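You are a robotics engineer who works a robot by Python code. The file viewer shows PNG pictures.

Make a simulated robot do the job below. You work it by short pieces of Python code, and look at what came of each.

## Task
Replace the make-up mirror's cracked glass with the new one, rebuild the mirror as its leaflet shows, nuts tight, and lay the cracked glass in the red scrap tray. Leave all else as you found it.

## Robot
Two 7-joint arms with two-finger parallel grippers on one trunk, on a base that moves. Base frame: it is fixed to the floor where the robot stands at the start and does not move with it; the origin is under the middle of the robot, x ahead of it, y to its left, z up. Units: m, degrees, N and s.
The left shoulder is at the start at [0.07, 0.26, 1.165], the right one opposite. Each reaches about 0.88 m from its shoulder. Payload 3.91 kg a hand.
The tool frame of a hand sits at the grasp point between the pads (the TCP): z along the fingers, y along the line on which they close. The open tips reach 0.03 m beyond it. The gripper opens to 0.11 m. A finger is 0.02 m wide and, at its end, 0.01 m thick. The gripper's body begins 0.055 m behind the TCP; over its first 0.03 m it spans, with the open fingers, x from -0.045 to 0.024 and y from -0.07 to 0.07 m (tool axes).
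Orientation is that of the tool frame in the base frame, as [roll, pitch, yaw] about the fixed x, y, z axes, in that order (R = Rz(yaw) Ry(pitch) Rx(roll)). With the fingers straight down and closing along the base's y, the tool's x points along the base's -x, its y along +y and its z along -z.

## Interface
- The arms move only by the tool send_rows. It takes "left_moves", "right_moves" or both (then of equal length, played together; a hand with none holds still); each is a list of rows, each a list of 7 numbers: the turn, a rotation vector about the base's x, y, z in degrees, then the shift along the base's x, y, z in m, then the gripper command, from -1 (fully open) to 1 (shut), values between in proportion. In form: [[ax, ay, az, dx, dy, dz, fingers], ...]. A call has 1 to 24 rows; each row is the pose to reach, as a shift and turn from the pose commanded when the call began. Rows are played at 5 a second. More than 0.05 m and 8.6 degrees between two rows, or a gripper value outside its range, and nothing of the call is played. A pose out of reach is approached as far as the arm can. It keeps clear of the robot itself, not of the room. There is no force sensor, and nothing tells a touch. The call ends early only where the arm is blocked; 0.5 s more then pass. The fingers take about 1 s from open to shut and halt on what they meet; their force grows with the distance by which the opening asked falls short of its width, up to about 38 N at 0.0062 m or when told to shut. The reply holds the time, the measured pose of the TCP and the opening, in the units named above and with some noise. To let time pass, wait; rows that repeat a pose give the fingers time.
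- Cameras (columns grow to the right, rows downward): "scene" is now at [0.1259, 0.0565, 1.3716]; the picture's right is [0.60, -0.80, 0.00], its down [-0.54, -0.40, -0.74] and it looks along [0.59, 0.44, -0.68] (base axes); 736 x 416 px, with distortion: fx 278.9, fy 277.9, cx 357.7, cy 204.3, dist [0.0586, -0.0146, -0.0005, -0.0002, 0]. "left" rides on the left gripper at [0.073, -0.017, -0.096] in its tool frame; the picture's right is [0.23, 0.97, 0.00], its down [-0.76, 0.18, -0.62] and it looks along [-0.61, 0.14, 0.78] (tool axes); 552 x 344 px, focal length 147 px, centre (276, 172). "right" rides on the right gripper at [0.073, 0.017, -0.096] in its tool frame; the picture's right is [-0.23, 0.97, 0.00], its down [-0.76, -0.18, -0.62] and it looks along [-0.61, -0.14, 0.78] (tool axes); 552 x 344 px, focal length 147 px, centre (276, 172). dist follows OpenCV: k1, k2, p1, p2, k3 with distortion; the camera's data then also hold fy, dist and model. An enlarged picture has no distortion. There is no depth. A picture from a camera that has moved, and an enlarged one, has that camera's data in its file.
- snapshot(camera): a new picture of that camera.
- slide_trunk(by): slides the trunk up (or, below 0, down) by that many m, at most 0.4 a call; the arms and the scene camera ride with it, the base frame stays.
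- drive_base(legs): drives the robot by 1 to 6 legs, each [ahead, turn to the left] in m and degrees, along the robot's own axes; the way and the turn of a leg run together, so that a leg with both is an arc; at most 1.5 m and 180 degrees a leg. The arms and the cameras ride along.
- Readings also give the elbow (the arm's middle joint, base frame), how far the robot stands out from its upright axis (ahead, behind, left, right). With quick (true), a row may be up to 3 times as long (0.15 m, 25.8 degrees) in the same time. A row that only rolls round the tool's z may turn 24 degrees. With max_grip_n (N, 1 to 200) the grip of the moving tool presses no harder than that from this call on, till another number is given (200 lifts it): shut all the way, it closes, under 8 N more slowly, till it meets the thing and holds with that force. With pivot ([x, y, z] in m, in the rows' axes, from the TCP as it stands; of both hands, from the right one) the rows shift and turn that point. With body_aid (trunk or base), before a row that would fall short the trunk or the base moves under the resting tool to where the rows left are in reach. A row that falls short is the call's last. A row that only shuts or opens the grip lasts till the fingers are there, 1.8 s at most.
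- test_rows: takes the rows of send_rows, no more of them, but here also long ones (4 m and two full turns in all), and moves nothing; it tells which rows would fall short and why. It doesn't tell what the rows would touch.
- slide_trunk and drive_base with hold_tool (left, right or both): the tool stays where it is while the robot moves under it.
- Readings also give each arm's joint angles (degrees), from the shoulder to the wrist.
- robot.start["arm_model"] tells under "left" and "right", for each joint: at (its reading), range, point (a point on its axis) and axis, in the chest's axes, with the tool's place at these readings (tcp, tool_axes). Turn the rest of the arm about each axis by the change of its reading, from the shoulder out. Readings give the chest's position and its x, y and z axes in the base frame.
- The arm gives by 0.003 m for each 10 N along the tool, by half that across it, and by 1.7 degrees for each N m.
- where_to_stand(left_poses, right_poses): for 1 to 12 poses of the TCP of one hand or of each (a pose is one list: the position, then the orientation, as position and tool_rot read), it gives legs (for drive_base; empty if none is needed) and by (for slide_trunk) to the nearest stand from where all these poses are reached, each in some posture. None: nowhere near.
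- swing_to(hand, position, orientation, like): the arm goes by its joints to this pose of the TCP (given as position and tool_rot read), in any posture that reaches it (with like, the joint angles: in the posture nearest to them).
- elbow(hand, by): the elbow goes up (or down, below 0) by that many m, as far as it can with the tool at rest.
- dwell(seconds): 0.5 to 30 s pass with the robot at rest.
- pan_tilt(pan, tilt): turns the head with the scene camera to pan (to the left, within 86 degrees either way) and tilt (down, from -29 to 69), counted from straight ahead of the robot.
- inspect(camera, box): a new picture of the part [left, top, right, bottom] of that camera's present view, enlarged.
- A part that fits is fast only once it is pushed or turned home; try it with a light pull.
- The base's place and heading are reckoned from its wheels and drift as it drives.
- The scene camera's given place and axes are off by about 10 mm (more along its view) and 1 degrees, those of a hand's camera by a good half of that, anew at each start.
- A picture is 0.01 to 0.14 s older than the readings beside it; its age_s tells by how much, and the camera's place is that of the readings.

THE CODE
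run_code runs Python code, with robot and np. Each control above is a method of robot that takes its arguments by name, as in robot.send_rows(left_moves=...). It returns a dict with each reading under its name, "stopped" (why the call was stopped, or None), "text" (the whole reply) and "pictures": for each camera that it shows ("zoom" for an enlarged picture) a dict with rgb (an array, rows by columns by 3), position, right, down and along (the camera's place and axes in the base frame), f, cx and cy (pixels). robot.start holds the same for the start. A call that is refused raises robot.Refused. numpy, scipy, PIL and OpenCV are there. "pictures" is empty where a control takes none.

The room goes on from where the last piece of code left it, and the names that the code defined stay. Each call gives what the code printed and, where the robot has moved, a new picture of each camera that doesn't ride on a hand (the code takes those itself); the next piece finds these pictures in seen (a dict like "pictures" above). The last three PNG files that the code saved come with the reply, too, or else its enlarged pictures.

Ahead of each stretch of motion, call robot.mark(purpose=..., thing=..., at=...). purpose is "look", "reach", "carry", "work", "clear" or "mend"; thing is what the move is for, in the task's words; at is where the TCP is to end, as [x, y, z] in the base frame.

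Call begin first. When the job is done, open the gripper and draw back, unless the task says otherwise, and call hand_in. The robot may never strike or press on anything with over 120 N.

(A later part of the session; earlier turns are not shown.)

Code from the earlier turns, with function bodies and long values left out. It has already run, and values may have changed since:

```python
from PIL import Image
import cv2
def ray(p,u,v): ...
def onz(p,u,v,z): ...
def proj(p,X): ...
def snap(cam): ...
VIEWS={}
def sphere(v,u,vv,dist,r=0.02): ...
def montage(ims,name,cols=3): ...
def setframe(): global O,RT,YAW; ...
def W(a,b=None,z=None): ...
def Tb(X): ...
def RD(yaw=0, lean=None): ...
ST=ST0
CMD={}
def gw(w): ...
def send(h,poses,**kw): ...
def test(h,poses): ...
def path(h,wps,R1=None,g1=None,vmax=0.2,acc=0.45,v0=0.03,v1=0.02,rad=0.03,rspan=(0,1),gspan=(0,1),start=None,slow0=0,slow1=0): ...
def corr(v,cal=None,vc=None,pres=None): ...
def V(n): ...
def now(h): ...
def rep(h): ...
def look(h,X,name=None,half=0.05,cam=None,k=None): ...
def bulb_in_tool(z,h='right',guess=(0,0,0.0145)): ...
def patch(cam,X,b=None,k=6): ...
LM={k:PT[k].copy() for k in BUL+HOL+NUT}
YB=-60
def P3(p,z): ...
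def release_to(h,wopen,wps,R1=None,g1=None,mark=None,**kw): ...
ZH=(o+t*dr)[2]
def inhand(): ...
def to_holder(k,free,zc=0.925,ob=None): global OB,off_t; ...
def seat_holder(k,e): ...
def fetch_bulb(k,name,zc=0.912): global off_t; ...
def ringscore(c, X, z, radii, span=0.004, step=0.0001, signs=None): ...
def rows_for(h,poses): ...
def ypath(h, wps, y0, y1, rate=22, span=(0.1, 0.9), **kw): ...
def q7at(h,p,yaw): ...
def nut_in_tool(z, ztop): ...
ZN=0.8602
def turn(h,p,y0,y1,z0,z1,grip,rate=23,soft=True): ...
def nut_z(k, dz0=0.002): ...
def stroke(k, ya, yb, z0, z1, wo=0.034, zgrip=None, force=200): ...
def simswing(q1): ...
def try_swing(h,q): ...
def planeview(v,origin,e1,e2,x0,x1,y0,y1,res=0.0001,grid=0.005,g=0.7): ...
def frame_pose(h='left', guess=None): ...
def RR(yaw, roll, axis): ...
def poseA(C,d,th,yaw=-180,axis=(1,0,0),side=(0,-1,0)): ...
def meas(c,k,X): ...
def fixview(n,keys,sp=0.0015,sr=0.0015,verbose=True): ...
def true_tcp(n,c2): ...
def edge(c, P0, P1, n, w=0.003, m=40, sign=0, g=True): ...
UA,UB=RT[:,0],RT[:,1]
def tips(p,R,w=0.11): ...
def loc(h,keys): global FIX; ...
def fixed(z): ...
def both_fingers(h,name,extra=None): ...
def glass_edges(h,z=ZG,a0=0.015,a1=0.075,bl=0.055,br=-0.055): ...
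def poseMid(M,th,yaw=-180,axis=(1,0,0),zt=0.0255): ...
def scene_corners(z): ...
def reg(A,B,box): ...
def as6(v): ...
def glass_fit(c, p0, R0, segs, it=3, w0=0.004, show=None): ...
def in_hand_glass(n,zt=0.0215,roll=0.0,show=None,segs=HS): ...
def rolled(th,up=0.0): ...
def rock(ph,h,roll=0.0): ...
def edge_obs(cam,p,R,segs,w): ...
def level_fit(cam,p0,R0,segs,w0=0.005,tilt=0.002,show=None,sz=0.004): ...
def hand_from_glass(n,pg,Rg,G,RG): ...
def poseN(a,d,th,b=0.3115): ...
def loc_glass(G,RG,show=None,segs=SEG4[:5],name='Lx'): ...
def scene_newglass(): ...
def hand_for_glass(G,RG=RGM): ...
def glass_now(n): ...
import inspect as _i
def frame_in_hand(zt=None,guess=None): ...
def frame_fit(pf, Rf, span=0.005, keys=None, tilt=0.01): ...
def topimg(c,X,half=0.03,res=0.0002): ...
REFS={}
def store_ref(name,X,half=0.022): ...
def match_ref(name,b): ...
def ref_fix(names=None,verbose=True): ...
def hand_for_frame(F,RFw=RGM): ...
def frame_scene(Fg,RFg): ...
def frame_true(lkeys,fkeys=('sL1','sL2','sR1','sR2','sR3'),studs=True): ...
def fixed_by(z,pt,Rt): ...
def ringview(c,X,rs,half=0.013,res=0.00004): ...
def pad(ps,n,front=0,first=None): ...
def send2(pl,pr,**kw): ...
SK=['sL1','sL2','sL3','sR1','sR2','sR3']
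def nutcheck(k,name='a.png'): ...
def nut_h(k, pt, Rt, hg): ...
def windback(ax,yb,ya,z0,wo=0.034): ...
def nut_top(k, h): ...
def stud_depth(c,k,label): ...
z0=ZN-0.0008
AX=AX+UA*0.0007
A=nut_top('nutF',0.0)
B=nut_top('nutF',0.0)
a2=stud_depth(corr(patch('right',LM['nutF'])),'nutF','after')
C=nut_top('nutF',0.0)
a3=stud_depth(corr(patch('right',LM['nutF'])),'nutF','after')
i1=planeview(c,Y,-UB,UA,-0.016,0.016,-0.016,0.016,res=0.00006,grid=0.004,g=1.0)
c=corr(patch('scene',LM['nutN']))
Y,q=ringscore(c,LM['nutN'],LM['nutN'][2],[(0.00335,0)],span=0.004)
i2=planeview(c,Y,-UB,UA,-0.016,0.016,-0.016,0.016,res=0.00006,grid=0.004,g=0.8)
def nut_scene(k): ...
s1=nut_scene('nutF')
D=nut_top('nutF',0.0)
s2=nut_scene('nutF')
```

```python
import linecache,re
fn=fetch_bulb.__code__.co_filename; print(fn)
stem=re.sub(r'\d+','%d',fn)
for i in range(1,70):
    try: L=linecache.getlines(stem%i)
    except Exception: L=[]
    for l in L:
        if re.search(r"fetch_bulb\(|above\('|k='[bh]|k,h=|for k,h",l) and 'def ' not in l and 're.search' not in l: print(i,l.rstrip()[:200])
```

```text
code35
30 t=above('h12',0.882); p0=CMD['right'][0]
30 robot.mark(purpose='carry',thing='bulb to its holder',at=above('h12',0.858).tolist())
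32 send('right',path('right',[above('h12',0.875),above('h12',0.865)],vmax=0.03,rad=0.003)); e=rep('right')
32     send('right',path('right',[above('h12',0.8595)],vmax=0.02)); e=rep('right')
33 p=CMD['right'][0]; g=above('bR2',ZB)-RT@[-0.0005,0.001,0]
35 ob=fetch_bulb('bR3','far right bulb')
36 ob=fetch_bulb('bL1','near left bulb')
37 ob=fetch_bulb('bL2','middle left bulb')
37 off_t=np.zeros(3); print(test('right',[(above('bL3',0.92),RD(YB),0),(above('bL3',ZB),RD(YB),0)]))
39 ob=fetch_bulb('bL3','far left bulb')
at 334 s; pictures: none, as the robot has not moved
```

```python
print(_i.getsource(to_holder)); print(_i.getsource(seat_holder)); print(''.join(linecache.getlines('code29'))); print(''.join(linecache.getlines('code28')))
dd,bs=ref_fix()
for h in ['00','01','02','10','11','12']:
    X=P3(LM['h'+h],ZH); c=corr(patch('scene',X,bs)); c['position']=c['position']+dd
    uv,a,q=sphere(c,*proj(c,X)[0],np.linalg.norm(X-c['position']),0.0191); Y=onz(c,*uv,ZH)
    print(h,((Y-X)@RT*1000).round(2),round(q,2),((Y-LM['bH'+h])@RT*1000).round(2))
    if h in('02','12'): LM['bH'+h]=Y
z=look('left',W(0.02,-0.25,0.83),'b.png',0.06,cam='scene')
```

```text
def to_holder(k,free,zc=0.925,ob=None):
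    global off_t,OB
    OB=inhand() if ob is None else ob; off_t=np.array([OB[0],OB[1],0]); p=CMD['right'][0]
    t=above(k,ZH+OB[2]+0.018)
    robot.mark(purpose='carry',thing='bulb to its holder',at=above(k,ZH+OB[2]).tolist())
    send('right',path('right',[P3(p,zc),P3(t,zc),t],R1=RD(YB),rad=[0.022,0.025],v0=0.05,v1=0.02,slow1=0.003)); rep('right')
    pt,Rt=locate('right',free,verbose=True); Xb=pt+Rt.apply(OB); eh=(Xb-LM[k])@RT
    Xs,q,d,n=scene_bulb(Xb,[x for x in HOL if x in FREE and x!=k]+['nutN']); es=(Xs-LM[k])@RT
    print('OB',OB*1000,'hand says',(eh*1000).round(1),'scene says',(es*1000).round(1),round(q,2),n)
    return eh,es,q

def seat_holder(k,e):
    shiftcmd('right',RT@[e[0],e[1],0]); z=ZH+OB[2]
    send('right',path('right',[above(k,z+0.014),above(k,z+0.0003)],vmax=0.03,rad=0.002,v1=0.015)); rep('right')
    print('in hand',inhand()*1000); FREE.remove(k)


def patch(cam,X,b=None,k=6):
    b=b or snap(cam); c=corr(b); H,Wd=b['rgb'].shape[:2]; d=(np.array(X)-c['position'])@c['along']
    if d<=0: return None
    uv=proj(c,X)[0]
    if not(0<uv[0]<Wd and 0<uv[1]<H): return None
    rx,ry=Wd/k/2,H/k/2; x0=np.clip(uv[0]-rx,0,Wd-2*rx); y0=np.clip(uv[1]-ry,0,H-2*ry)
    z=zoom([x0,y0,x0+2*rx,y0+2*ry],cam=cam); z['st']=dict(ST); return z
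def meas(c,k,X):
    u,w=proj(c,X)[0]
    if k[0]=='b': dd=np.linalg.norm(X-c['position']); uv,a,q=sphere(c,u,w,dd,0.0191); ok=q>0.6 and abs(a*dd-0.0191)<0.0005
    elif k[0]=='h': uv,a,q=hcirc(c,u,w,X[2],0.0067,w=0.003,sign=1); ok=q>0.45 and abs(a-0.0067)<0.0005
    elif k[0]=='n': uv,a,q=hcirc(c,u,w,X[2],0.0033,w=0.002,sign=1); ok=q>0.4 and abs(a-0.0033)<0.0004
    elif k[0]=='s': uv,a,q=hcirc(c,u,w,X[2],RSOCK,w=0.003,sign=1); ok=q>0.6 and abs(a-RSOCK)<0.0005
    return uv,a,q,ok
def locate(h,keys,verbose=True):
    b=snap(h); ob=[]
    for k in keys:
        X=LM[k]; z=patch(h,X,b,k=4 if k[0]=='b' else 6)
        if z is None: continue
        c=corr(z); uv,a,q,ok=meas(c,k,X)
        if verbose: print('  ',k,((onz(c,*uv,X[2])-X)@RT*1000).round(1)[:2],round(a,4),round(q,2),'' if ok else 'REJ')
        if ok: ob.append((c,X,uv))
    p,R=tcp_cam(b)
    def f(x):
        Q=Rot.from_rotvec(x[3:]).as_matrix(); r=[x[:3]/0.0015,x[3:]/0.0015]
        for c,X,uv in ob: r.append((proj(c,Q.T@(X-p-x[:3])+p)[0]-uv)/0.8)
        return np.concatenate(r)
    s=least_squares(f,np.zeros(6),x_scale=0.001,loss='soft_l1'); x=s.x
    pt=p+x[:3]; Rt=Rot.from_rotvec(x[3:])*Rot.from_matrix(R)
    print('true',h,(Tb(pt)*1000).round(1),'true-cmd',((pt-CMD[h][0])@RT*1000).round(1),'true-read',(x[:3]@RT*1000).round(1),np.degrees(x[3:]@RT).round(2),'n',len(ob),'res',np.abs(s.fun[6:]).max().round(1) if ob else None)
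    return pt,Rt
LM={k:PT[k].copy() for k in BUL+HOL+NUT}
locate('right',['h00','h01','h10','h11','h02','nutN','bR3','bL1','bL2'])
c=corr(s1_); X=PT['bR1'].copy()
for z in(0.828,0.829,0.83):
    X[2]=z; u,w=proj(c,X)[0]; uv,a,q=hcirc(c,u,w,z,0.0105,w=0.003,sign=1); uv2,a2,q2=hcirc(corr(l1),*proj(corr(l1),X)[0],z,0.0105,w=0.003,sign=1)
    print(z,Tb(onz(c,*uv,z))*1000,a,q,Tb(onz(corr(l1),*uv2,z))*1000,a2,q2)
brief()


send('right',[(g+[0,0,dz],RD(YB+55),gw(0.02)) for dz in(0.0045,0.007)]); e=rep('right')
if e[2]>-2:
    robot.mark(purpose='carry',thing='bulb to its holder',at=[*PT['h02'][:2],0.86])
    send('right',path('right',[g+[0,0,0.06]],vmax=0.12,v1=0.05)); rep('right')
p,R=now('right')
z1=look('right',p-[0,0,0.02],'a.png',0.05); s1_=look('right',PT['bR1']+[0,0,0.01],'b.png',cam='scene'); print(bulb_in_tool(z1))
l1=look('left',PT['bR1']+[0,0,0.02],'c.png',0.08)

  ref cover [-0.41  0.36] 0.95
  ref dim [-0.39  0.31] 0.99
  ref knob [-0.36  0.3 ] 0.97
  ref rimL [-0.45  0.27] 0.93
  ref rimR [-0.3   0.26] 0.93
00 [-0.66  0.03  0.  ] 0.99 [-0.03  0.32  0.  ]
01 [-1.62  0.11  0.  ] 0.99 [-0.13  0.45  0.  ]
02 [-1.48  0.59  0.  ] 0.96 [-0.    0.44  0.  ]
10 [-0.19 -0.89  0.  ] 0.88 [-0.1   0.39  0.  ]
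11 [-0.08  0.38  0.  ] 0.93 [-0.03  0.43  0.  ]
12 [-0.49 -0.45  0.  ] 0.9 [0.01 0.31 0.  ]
at 334 s; pictures: b.png
```

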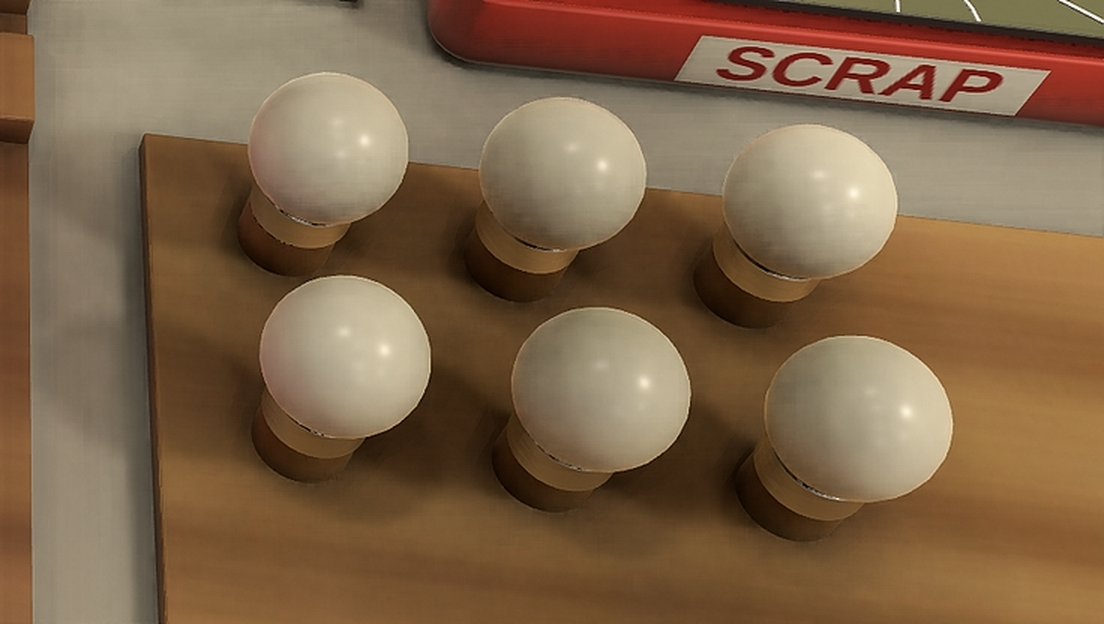

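```python
def bulb_fit(guess=(0,0,0.0145),name=None):
    p,R=CMD['right']; z=look('right',p+R.apply(guess),name,0.04); o,o2,q=bulb_in_tool(z,guess=guess); print('bulb in tool',o,o2,q); return o/1000
pc,R=CMD['right']; BO=UA*0.0013-UB*0.0003   # the arm lands about this much short
g=P3(LM['bH00']+BO,ZH+0.0142)
robot.mark(purpose='clear',thing='nut',at=P3(pc,0.89).tolist())
send('right',[(pc,R,gw(0.036))])
robot.mark(purpose='reach',thing='bulb',at=g.tolist())
ps=ypath('right',[P3(pc,0.918),P3(g,0.918),g],-350,-60,rate=24,span=(0.08,0.78),g1=gw(0.052),gspan=(0.2,0.7),rad=[0.03,0.02],vmax=0.2,v0=0.04,v1=0.02,slow1=0.003)
print(len(ps),[((Tb(p[0])*1000).round(0).tolist()) for p in ps]); t=test('right',ps); print(t)
assert t.startswith('every')
send('right',ps,quick=True); rep('right')
OB=bulb_fit(name='a.png')
```

```text
21 [[104.0, -1.0, 873.0], [104.0, -1.0, 889.0], [102.0, -4.0, 905.0], [97.0, -13.0, 915.0], [89.0, -27.0, 918.0], [80.0, -40.0, 918.0], [72.0, -54.0, 918.0], [64.0, -68.0, 918.0], [56.0, -82.0, 918.0], [48.0, -95.0, 918.0], [40.0, -109.0, 918.0], [31.0, -123.0, 918.0], [23.0, -136.0, 918.0], [15.0, -150.0, 918.0], [7.0, -164.0, 918.0], [-1.0, -178.0, 918.0], [-8.0, -189.0, 910.0], [-9.0, -191.0, 895.0], [-9.0, -191.0, 879.0], [-9.0, -191.0, 865.0], [-9.0, -191.0, 861.0]]
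every row is in reach
right T [ -11.1 -192.   861.8] err [-1.7 -0.7  1.2] rot err [-0.49  0.   -0.32] w 0.0517 q [ 107.   26. -125.  122.  -59.   -0. -112.] t 339.5
bulb in tool [ 1.04  0.3  15.02] [ 0.    0.16 16.59] 1.0
at 340 s; pictures: scene, a.png
```

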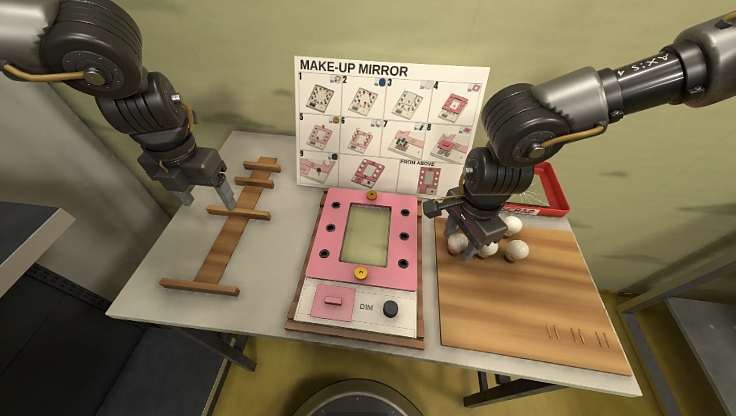

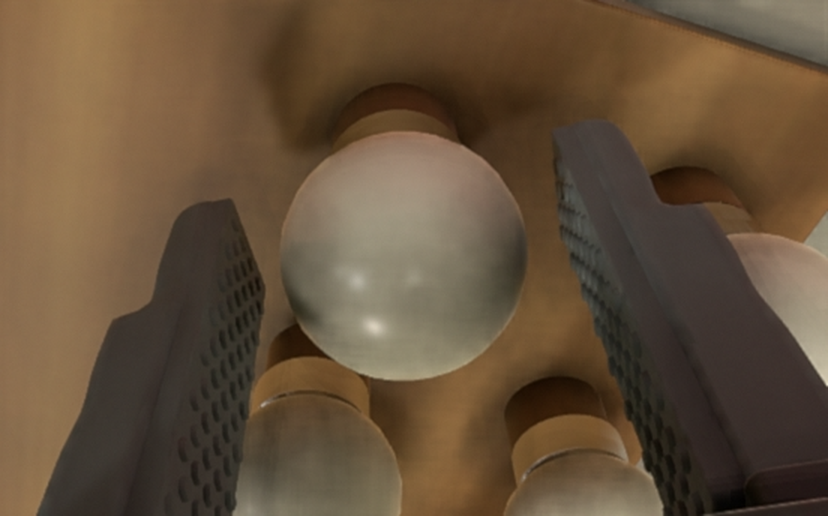

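```python
GB=gw(0.02); PLACED=[]
def keys_now(): return [k for k in SK if 'b'+k[1:] not in PLACED]+PLACED+['nutN','nutF']
def grip_carry(k,zc=0.915,name='a.png',off=(0.0013,-0.0010),wps=None):
    global OB,AXT
    p,R=CMD['right']; send('right',[(p,R,GB)],max_grip_n=22); w=ST['right_gripper_width']; print('width',w)
    assert 0.033<w<0.039
    OB=bulb_fit(); AXT=now('right')[1].inv().apply([0,0,-1.])
    t=LM[k]-R.apply(OB)+UA*off[0]+UB*off[1]; h=t+[0,0,0.019]
    robot.mark(purpose='carry',thing='bulb',at=t.tolist())
    send('right',path('right',[P3(p,zc),P3(h,zc),h],R1=RD(YB),rad=[0.022,0.022],vmax=0.22,v0=0.05,v1=0.02,slow1=0.003)); rep('right')
    return hover_err(k,name)
def hover_err(k,name):
    global OB
    OB=bulb_fit(name=name); pt,Rt=loc('right',[x for x in keys_now() if x[1:]!=k[1:]])
    Xc=pt+Rt.apply(OB); Xp=Xc+Rt.apply(AXT)*0.040
    dd,bs=ref_fix(verbose=False); c=corr(patch('scene',Xc,bs)); c['position']=c['position']+dd
    uv,a,q=sphere(c,*proj(c,Xc)[0],np.linalg.norm(Xc-c['position']),0.0191); Xs=onz(c,*uv,Xc[2])
    print('centre off',((Xc-LM[k])@RT*1000).round(2),'pin off',((Xp-LM[k])@RT*1000).round(2)[:2],'scene says',((Xs-LM[k])@RT*1000).round(2)[:2],round(q,2))
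    return pt,Rt,Xc,Xp,Xs,q
H=grip_carry('bL3')
zl=look('left',H[2]-[0,0,0.03],'c.png',0.03); zs=look('right',H[2]-[0,0,0.03],'b.png',0.03,cam='scene')
```

```text
width 0.0358
bulb in tool [ 0.58 -0.01 14.69] [ 0.   -0.09 15.55] 0.85
right T [ 67.6  80.7 888.9] err [-0.2 -0.1  0.7] rot err [-0.39  0.1  -0.3 ] w 0.0358 q [ 104.  -15. -122.   67.  -62.   26. -118.] t 343.3
bulb in tool [ 0.52 -0.06 14.84] [ 0.   -0.13 15.61] 0.86
true right [ 66.9   81.44 887.65] true-cmd [-0.96  0.64 -0.53] [-0.41  0.08 -0.19] ['sL1', 'sL2', 'sR1', 'sR2', 'nutN', 'nutF'] res 7.7 w 0.0358
centre off [ 0.31 -0.54 18.32] pin off [ 0.26 -0.47] scene says [ 2.78 -1.45] 0.47
at 343 s; pictures: scene, a.png, c.png, b.png
```

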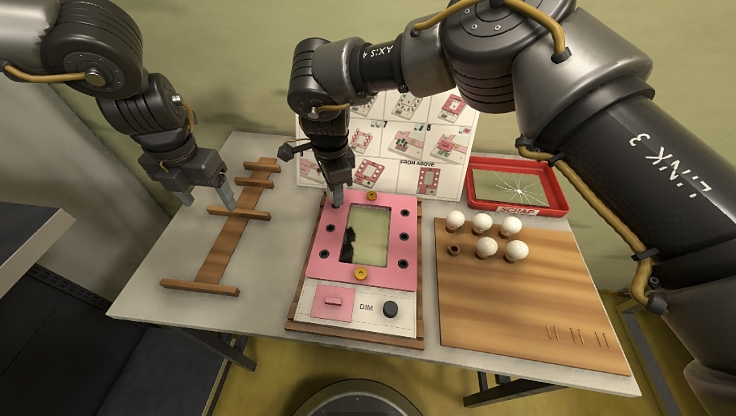

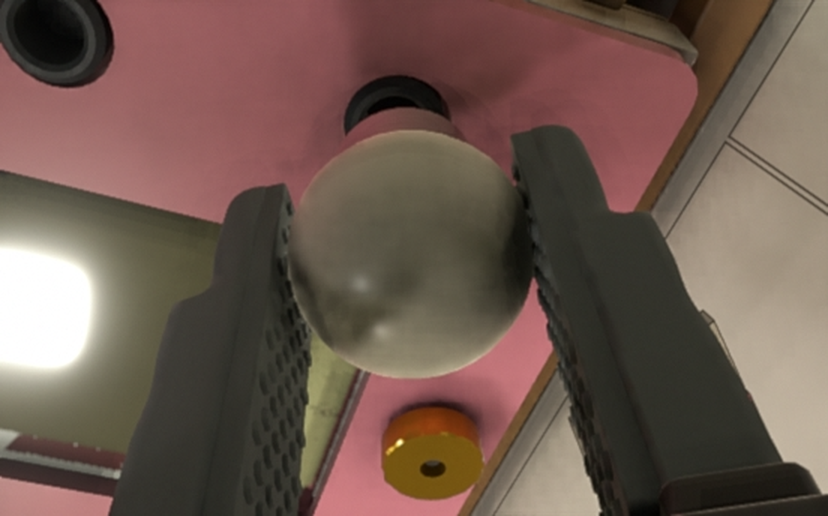

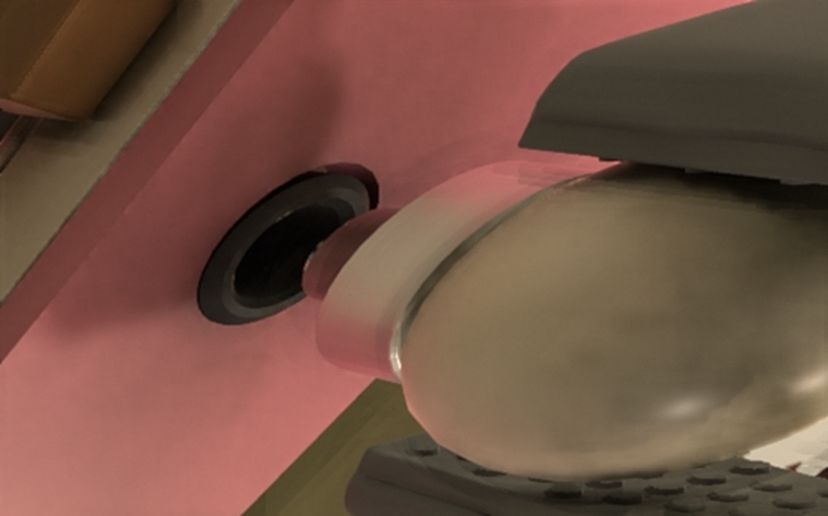

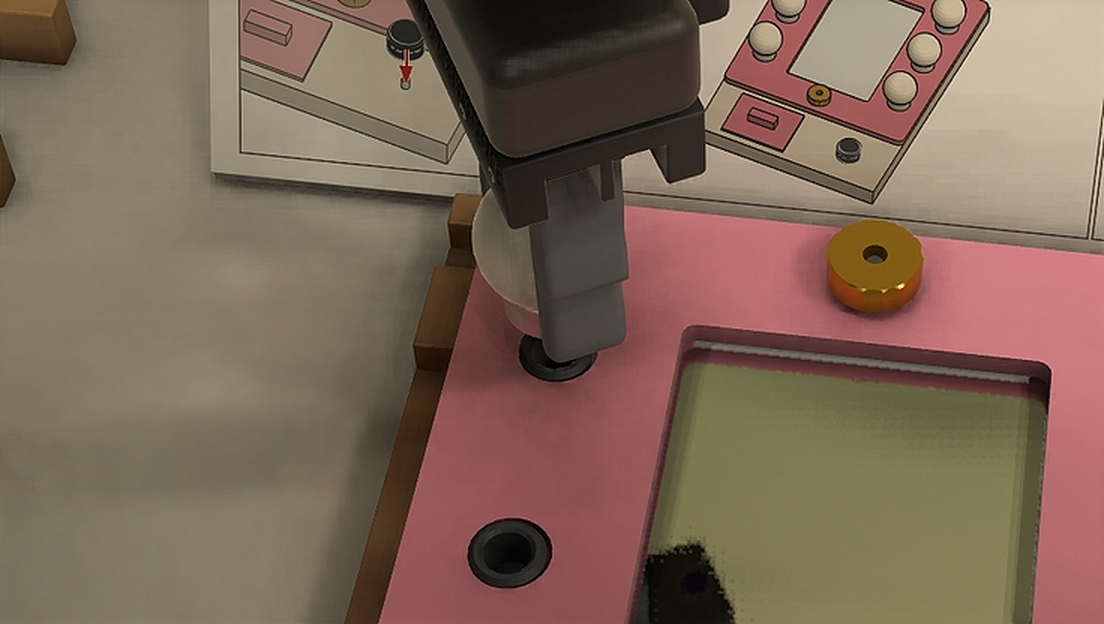

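```python
def enter(k,H,stop=0.004):
    pt,Rt,Xc,Xp,Xs,q=H; p,R=CMD['right']; e=(Xp-LM[k])*0.9; e[2]=0; hgt=Xc[2]-LM[k][2]
    send('right',path('right',[p-e-[0,0,0.003],p-e-[0,0,hgt-stop]],vmax=0.03,v0=0.015,v1=0.015,rad=0.002))
    return state(k)
def state(k,name=None):
    ob=bulb_fit(name=name); pt,Rt=loc('right',[x for x in keys_now() if x[1:]!=k[1:]]); Xc=pt+Rt.apply(ob)
    print('bulb off seat',((Xc-LM[k])@RT*1000).round(2)); return pt,Rt,Xc,ob
S_=enter('bL3',H)
zl=look('left',H[2]-[0,0,0.04],'c.png',0.03)
```

```text
bulb in tool [ 0.51 -0.05 14.81] [ 0.   -0.12 15.57] 0.83
true right [ 65.73  82.   873.89] true-cmd [-1.89  0.77  0.02] [-0.58  0.11 -0.14] ['sL1', 'sL2', 'sR1', 'sR2', 'nutN', 'nutF'] res 7.9 w 0.0358
bulb off seat [-0.85 -0.03  4.58]
at 344 s; pictures: scene, c.png
```

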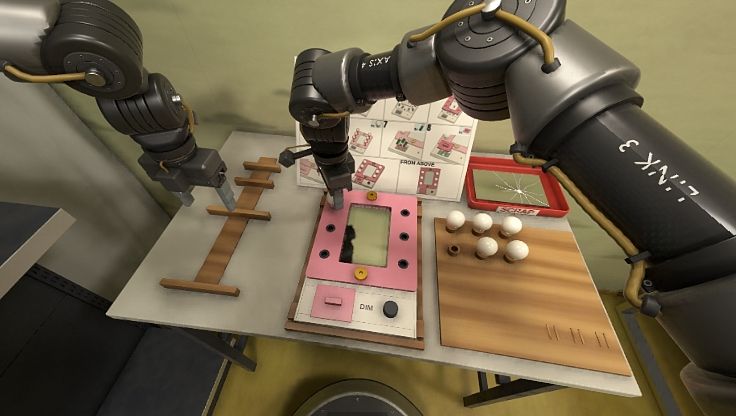

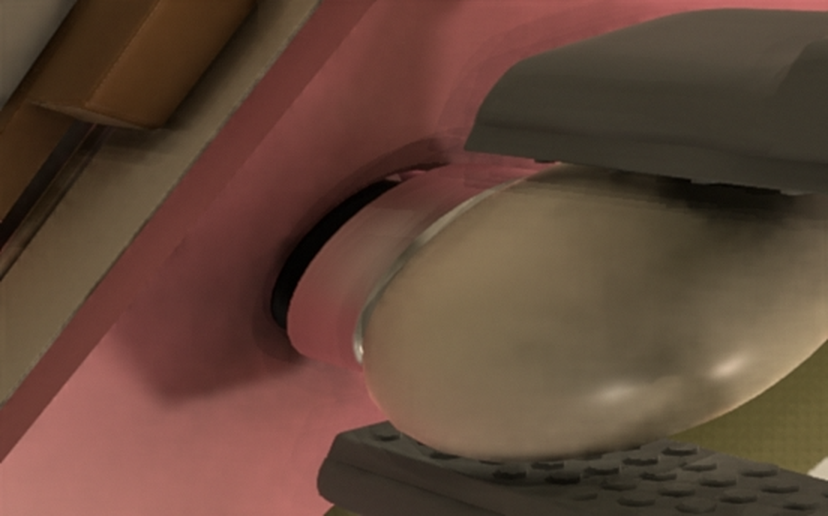

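```python
def push(k,S_,over=0.006):
    pt,Rt,Xc,ob=S_; p,R=CMD['right']; e=(Xc-LM[k])*0.7; e[2]=0; hgt=Xc[2]-LM[k][2]
    robot.mark(purpose='work',thing='bulb',at=(p-e-[0,0,hgt]).tolist())
    p1=p-e-[0,0,hgt+over]
    send('right',[(p+(p1-p)*f,R,GB) for f in(0.35,0.7,1.0)])
    return state(k)
S2_=push('bL3',S_); rep('right')
zl=look('left',H[2]-[0,0,0.04],'c.png',0.03)
```

```text
bulb in tool [ 0.51 -0.08 14.79] [ 0.   -0.15 15.56] 0.86
true right [ 65.59  81.49 869.84] true-cmd [-2.62  0.24  6.55] [-0.48  0.14 -0.23] ['sL1', 'sL2', 'sR1', 'sR2', 'nutF'] res 5.5 w 0.0358
bulb off seat [-1.02 -0.53  0.55]
right T [ 65.7  80.3 871.2] err [-2.6 -0.9  7.9] rot err [-0.49  0.11 -0.42] w 0.0358 q [ 102.  -16. -123.   66.  -61.   25. -118.] t 345.0
at 345 s; pictures: scene, c.png
```

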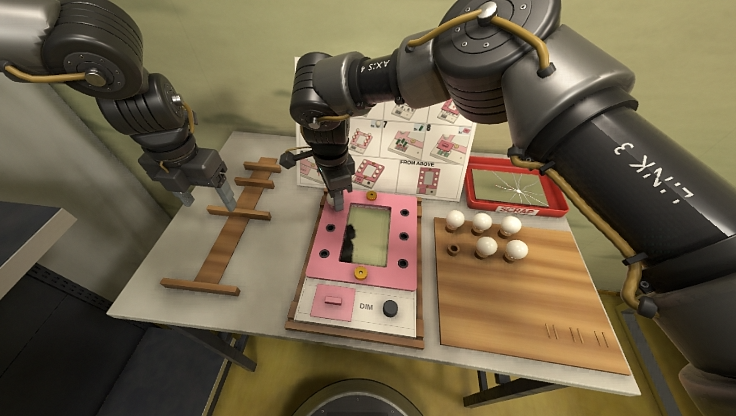

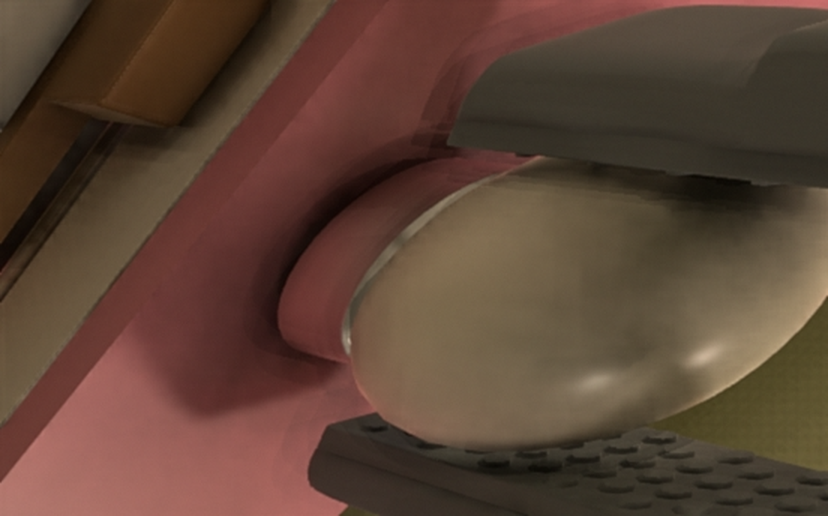

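```python
def pulltest(k,S2_,up=0.002):
    pt,Rt,Xc,ob=S2_; p,R=CMD['right']; p1=P3(p,pt[2]+up)-UA*0.0005
    send('right',[(P3(p1,pt[2]-0.001),R,GB),(p1,R,GB)])
    return state(k)
S3_=pulltest('bL3',S2_,0.0022); rep('right')
zl=look('left',H[2]-[0,0,0.04],'c.png',0.03)
```

```text
bulb in tool [ 0.57 -0.01 14.72] [ 0.   -0.09 15.57] 0.86
true right [ 65.48  81.55 869.84] true-cmd [-2.24  0.3  -2.2 ] [-0.53  0.11 -0.16] ['sL1', 'sL2', 'sR1', 'sR2', 'nutN', 'nutF'] res 7.4 w 0.0358
bulb off seat [-1.1  -0.4   0.62]
right T [ 65.6  80.8 871.2] err [-2.1 -0.5 -0.8] rot err [-0.54  0.13 -0.38] w 0.0358 q [ 102.  -15. -123.   66.  -61.   25. -118.] t 345.7
at 346 s; pictures: scene, c.png
```

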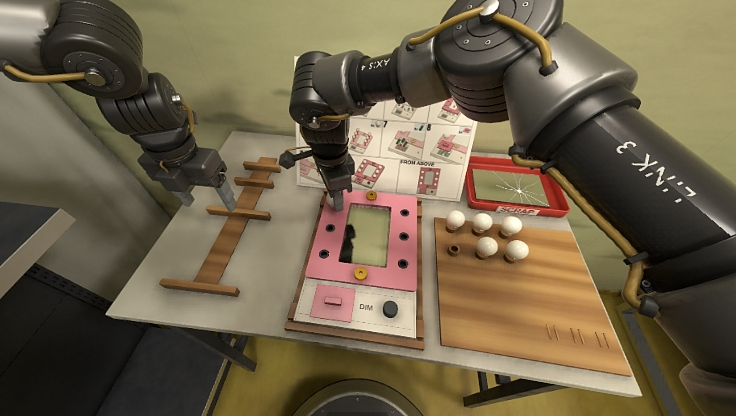

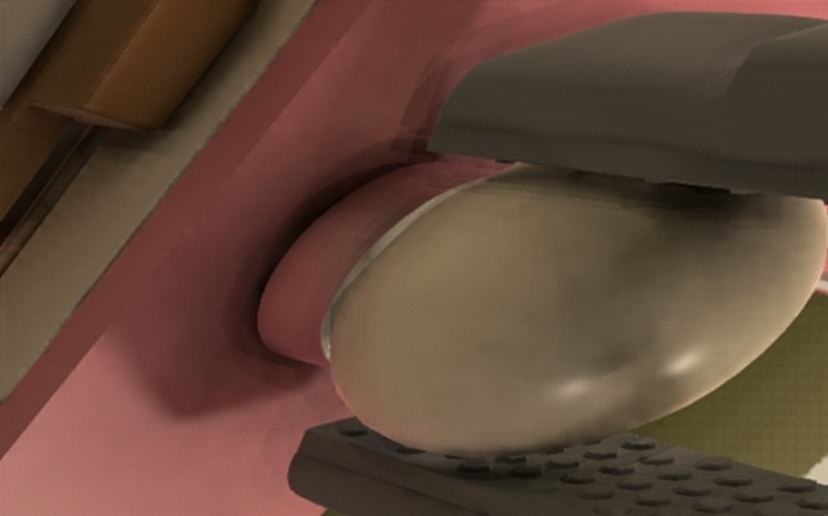

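```python
def next_bulb(done,h,S3_,zc=0.918):
    pt=S3_[0]; p,R=CMD['right']; p=P3(p,pt[2]); PLACED.append(done)
    g=P3(LM['bH'+h]+UA*0.001+UB*0.0002,ZH+0.0138)
    robot.mark(purpose='clear',thing='bulb',at=P3(p,zc).tolist())
    send('right',[(p,R,gw(0.05))])
    robot.mark(purpose='reach',thing='bulb',at=g.tolist())
    send('right',path('right',[P3(p,zc),P3(g,zc),g],g1=gw(0.051),rad=0.02,vmax=0.24,v0=0.05,v1=0.02,slow1=0.003)); rep('right')
    ob=bulb_fit()
    assert abs(ob[0])<0.003 and abs(ob[1])<0.002,ob
    if abs(ob[1])>0.0009 or abs(ob[0])>0.002:
        p,R=CMD['right']; send('right',[(p+R.apply([ob[0],ob[1],0])*0.8,R,gw(0.046))])
def check_placed(keys=None):
    dd,bs=ref_fix(verbose=False)
    for k in keys or PLACED:
        X=LM[k]; c=corr(patch('scene',X,bs)); c['position']=c['position']+dd
        uv,a,q=sphere(c,*proj(c,X)[0],np.linalg.norm(X-c['position']),0.0191); print('placed',k,((onz(c,*uv,X[2])-X)@RT*1000).round(2)[:2],round(q,2))
next_bulb('bL3','10',S3_); check_placed()
H=grip_carry('bL2',off=(0.0013,-0.0005))
zl=look('left',H[2]-[0,0,0.03],'c.png',0.05)
```

```text
right T [  51.1 -191.   860.8] err [-0.1  0.8  0.5] rot err [-0.61  0.04 -0.23] w 0.0498 q [ 106.   25. -126.  108.  -58.    6. -122.] t 349.1
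bulb in tool [-0.2  -0.03 14.02] [ 0.   -0.   13.72] 0.94
placed bL3 [ 0.3  -0.19] 0.75
width 0.0355
bulb in tool [-0.06 -0.05 13.55] [ 0.   -0.05 13.47] 0.86
right T [ -0.8  83.4 887.7] err [-2.1  1.4  0.6] rot err [-0.57  0.14 -0.33] w 0.0355 q [ 105.  -13. -116.   83.  -62.   18. -105.] t 353.1
bulb in tool [-0.07 -0.07 13.64] [ 0.   -0.06 13.53] 0.82
true right [ -0.99  82.71 886.24] true-cmd [-2.31  0.8  -0.78] [-0.59  0.11 -0.26] ['sL1', 'sR1', 'nutN'] res 4.3 w 0.0355
centre off [-1.05  0.14 18.13] pin off [-1.12  0.16] scene says [0.56 1.58] 0.53
at 353 s; pictures: scene, a.png, c.png
```

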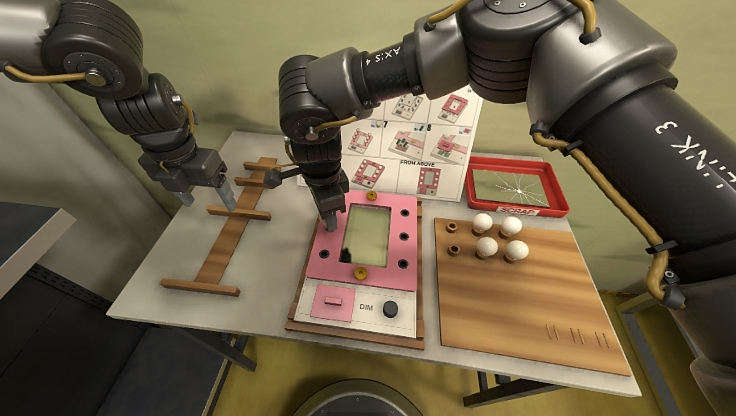

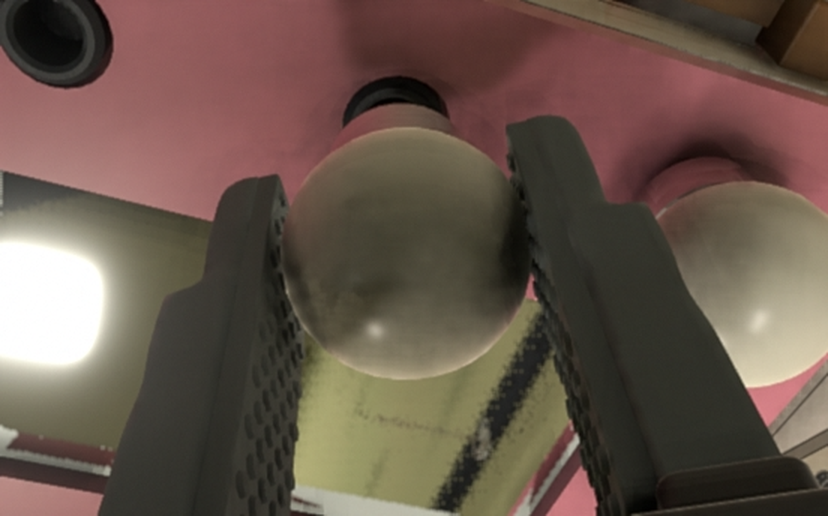

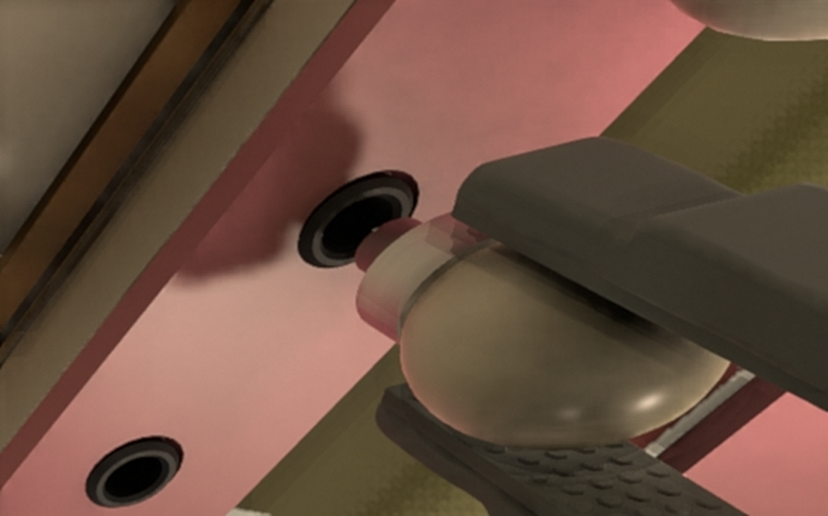

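```python
BIAS=RT@np.array([-0.0006,-0.0003,0.0005])
def insert(k,H):
    pt,Rt,Xc,Xp,Xs,q=H; p,R=CMD['right']; e=(Xp-BIAS-LM[k])*0.9; e[2]=0; hgt=Xc[2]-BIAS[2]-LM[k][2]; ob0=OB.copy()
    send('right',path('right',[p-e-[0,0,0.003],p-e-[0,0,hgt-0.003]],vmax=0.03,v0=0.015,v1=0.02,rad=0.002))
    pt,Rt,Xc,ob=state(k); d=Xc-BIAS-LM[k]
    assert d[2]<0.0055 and abs(ob[2]-ob0[2])<0.0012,'pin not in'
    p,R=CMD['right']; e=d*0.5; e[2]=0; p1=p-e-[0,0,d[2]+0.006]
    robot.mark(purpose='work',thing='bulb',at=(p-e-[0,0,d[2]]).tolist())
    send('right',[(p+(p1-p)*f,R,GB) for f in(0.4,0.75,1.0)])
    S2=state(k); assert S2[2][2]-LM[k][2]<0.0016,'not home'
    zoff=pt[2]-p[2]   # free height error of the arm
    p2=P3(p1,S2[0][2]-zoff+0.0021)
    send('right',[(P3(p2,p2[2]-0.003),R,GB),(p2,R,GB)])
    S3=state(k); print('rise under the pull',round((S3[2][2]-S2[2][2])*1000,2))
    return S3
S3_=insert('bL2',H)
zl=look('left',LM['bL2']-[0,0,0.02],'c.png',0.05)
```

```text
bulb in tool [-0.04 -0.05 13.53] [ 0.   -0.05 13.47] 0.88
true right [ -0.78  81.51 871.35] true-cmd [-2.57  0.01 -1.05] [-0.69  0.12 -0.2 ] ['sL1', 'sR1', 'nutN'] res 4.6 w 0.0355
bulb off seat [-0.85 -1.05  3.35]
bulb in tool [-0.07 -0.05 13.58] [ 0.   -0.04 13.48] 0.89
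true right [ -0.81  81.21 866.98] true-cmd [-2.72 -0.66  3.43] [-0.61 -0.   -0.24] ['sL1', 'sR1', 'nutN'] res 4.9 w 0.0355
bulb off seat [-0.82 -1.35 -1.07]
bulb in tool [-0.08 -0.06 13.61] [ 0.   -0.05 13.49] 0.89
true right [ -1.24  81.03 867.02] true-cmd [-3.15 -0.84 -3.11] [-0.62  0.05 -0.21] ['sL1', 'sR1', 'nutN'] res 4.4 w 0.0355
bulb off seat [-1.27 -1.55 -1.06]
rise under the pull 0.01
at 355 s; pictures: scene, c.png
```

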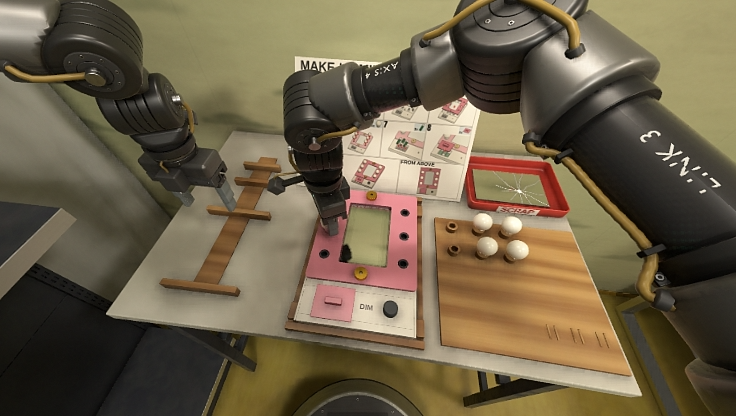

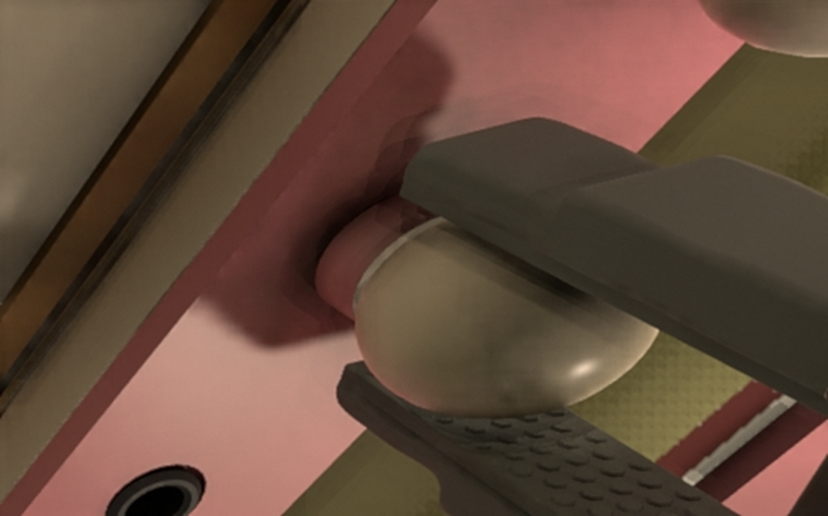

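```python
next_bulb('bL2','01',S3_); check_placed()
def tri_placed(keys=None):
    dd,bs=ref_fix(verbose=False); pt,Rt=loc('left',[k for k in SK if 'b'+k[1:] not in PLACED]+['nutN']); bl=snap('left')
    for k in keys or PLACED:
        X=LM[k]; c=corr(patch('scene',X,bs)); c['position']=c['position']+dd
        uv,a,q=sphere(c,*proj(c,X)[0],np.linalg.norm(X-c['position']),0.0191); r1=ray(c,*uv)
        z=patch('left',X,bl,k=3)
        if z is None: continue
        c=fixed_by(z,pt,Rt); uv,a,q2=sphere(c,*proj(c,X)[0],np.linalg.norm(X-c['position']),0.0191); r2=ray(c,*uv)
        A=sum(np.eye(3)-np.outer(d,d) for o,d in(r1,r2)); B=sum((np.eye(3)-np.outer(d,d))@o for o,d in(r1,r2)); P=np.linalg.solve(A,B)
        print(k,((P-X)@RT*1000).round(2),round(q,2),round(q2,2))
tri_placed()
zl=look('left',(LM['bL2']+LM['bL3'])/2-[0,0,0.02],'c.png',0.075); zs=look('right',(LM['bL2']+LM['bL3'])/2,'b.png',0.03,cam='scene')
```

```text
right T [ -10.8 -249.4  860.9] err [-0.3 -0.3  0.7] rot err [-0.53  0.18 -0.31] w 0.0498 q [ 106.   36. -124.  124.  -63.   -2. -119.] t 359.0
bulb in tool [ 0.4   0.31 13.56] [ 0.    0.25 14.15] 0.94
placed bL3 [ 0.32 -0.17] 0.75
placed bL2 [ 0.29 -0.14] 0.89
true left [-31.19 308.67 940.26] true-cmd [-1.19 -1.33  0.26] [-0.01 -0.14 -0.09] ['sL1', 'sR1', 'sR2', 'sR3', 'nutN'] res 3.9 w 0.0765
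bL3 [-0.89 -0.44  1.33] 0.75 0.75
bL2 [-0.7  -0.45  1.43] 0.88 0.81
at 359 s; pictures: scene, c.png, b.png
```

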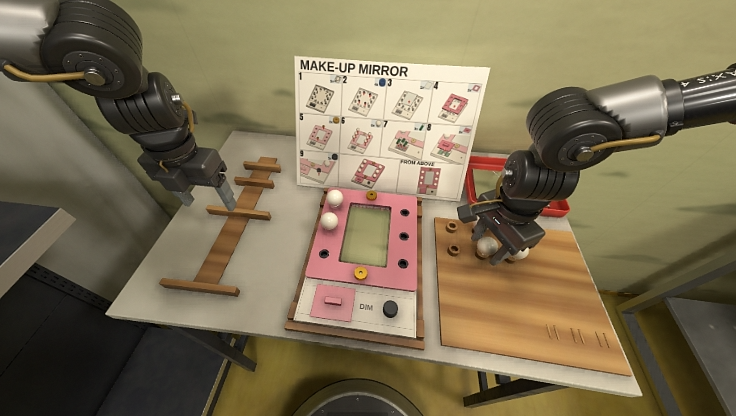

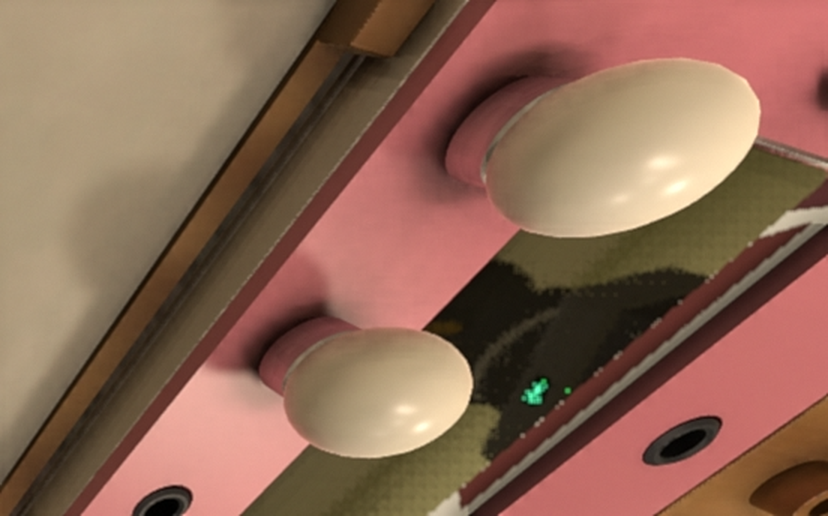

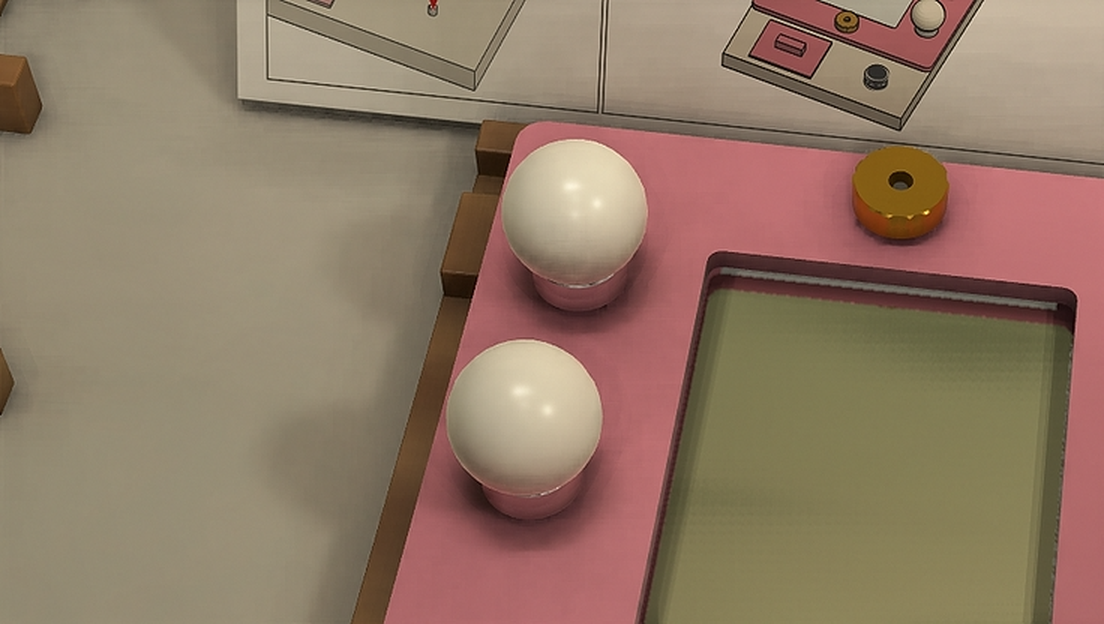

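```python
def match_view(c,name):
    X,half,T=REFS[name]; I=topimg(c,X,half+0.005)
    M=cv2.matchTemplate(I,T,cv2.TM_CCOEFF_NORMED); i,j=np.unravel_index(np.argmax(M),M.shape)
    sub=lambda a,b_,c_:0.5*(a-c_)/(a-2*b_+c_)
    di=sub(M[i-1,j],M[i,j],M[i+1,j]); dj=sub(M[i,j-1],M[i,j],M[i,j+1])
    return -(UA*((i+di)*0.0002-0.005)+UB*((j+dj)*0.0002-0.005)),float(M[i,j])
for n in ['S3','S4']:
    c=V(n); print(n,VIEWS[n]['st']['time_s'],c['position'].round(3),snap('scene')['position'])
    ds=[]
    for r_ in REFS:
        try: dd,q=match_view(c,r_)
        except Exception as e: continue
        print('  ',r_,(dd@RT*1000).round(2)[:2],round(q,2))
        if q>0.7: ds.append(dd)
    if not ds: continue
    c['position']=c['position']+np.median(ds,0)
    for k in ['bL1','bL2','bL3','bR1','bR2','bR3','nutN','nutF']:
        uv,a,q,ok=meas(c,k,LM[k]); print('  ',k,((onz(c,*uv,LM[k][2])-LM[k])@RT*1000).round(2)[:2],round(q,2))
dd,bs=ref_fix()
for k in ['bL2','bL3','nutN','nutF']:
    c=corr(patch('scene',LM[k],bs)); c['position']=c['position']+dd
    uv,a,q,ok=meas(c,k,LM[k]); print('now',k,((onz(c,*uv,LM[k][2])-LM[k])@RT*1000).round(2)[:2],round(q,2))
Image.new('RGB',(8,8)).save('a.png')
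```

```text
S3 10.8 [0.332 0.239 1.349] [0.3325 0.2372 1.3566]
   cover [ 0.15 -0.03] 0.91
   dim [0.28 0.02] 0.99
   knob [ 0.3  -0.03] 0.88
   rimL [-0.03 -0.07] 0.86
   rimR [ 0.14 -0.  ] 0.84
   bL1 [ 0.21 -0.02] 1.0
   bL2 [ 0.17 -0.01] 0.85
   bL3 [0.15 0.01] 0.81
   bR1 [ 0.16 -0.06] 1.0
   bR2 [0.16 0.02] 1.0
   bR3 [0.07 0.05] 0.86
   nutN [-0.09 -0.13] 4.17
   nutF [0.16 0.  ] 4.82
S4 13.0 [0.332 0.238 1.349] [0.3325 0.2372 1.3566]
   cover [-1.38 -0.04] 0.64
   dim [0.45 0.16] 0.6
   knob [-0.09  0.15] 0.52
   rimL [ 0.37 -0.1 ] 0.44
   rimR [0.51 0.93] 0.56
  ref cover [-0.52 -0.16] 0.97
  ref dim [-0.46 -0.17] 0.99
  ref knob [-0.35 -0.25] 0.99
  ref rimL [-0.56 -0.15] 0.95
  ref rimR [-0.42 -0.19] 0.97
now bL2 [ 0.29 -0.14] 0.88
now bL3 [ 0.32 -0.17] 0.75
now nutN [ 0.14 -0.24] 4.35
now nutF [ 0.26 -0.18] 4.78
at 359 s; pictures: a.png
```

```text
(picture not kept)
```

```python
H=grip_carry('bL1',off=(0.0018,-0.0005))
zl=look('left',H[2]-[0,0,0.03],'c.png',0.05)
```

```text
width 0.0357
bulb in tool [ 0.2  -0.02 13.69] [ 0.   -0.05 13.98] 0.82
right T [-66.2  82.3 886.2] err [-1.9  0.7 -1. ] rot err [-0.49  0.11 -0.47] w 0.0357 q [ 105.  -13. -111.   96.  -65.   12.  -94.] t 363.3
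bulb in tool [ 0.18 -0.05 13.76] [ 0.   -0.08 14.02] 0.76
true right [-66.25  82.31 886.18] true-cmd [-1.93  0.66 -0.97] [-0.49  0.11 -0.47] [] res None w 0.0357
centre off [-0.17  0.01 17.96] pin off [-0.1   0.04] scene says [ 0.03 -1.77] 0.33
at 363 s; pictures: scene, a.png, c.png
```

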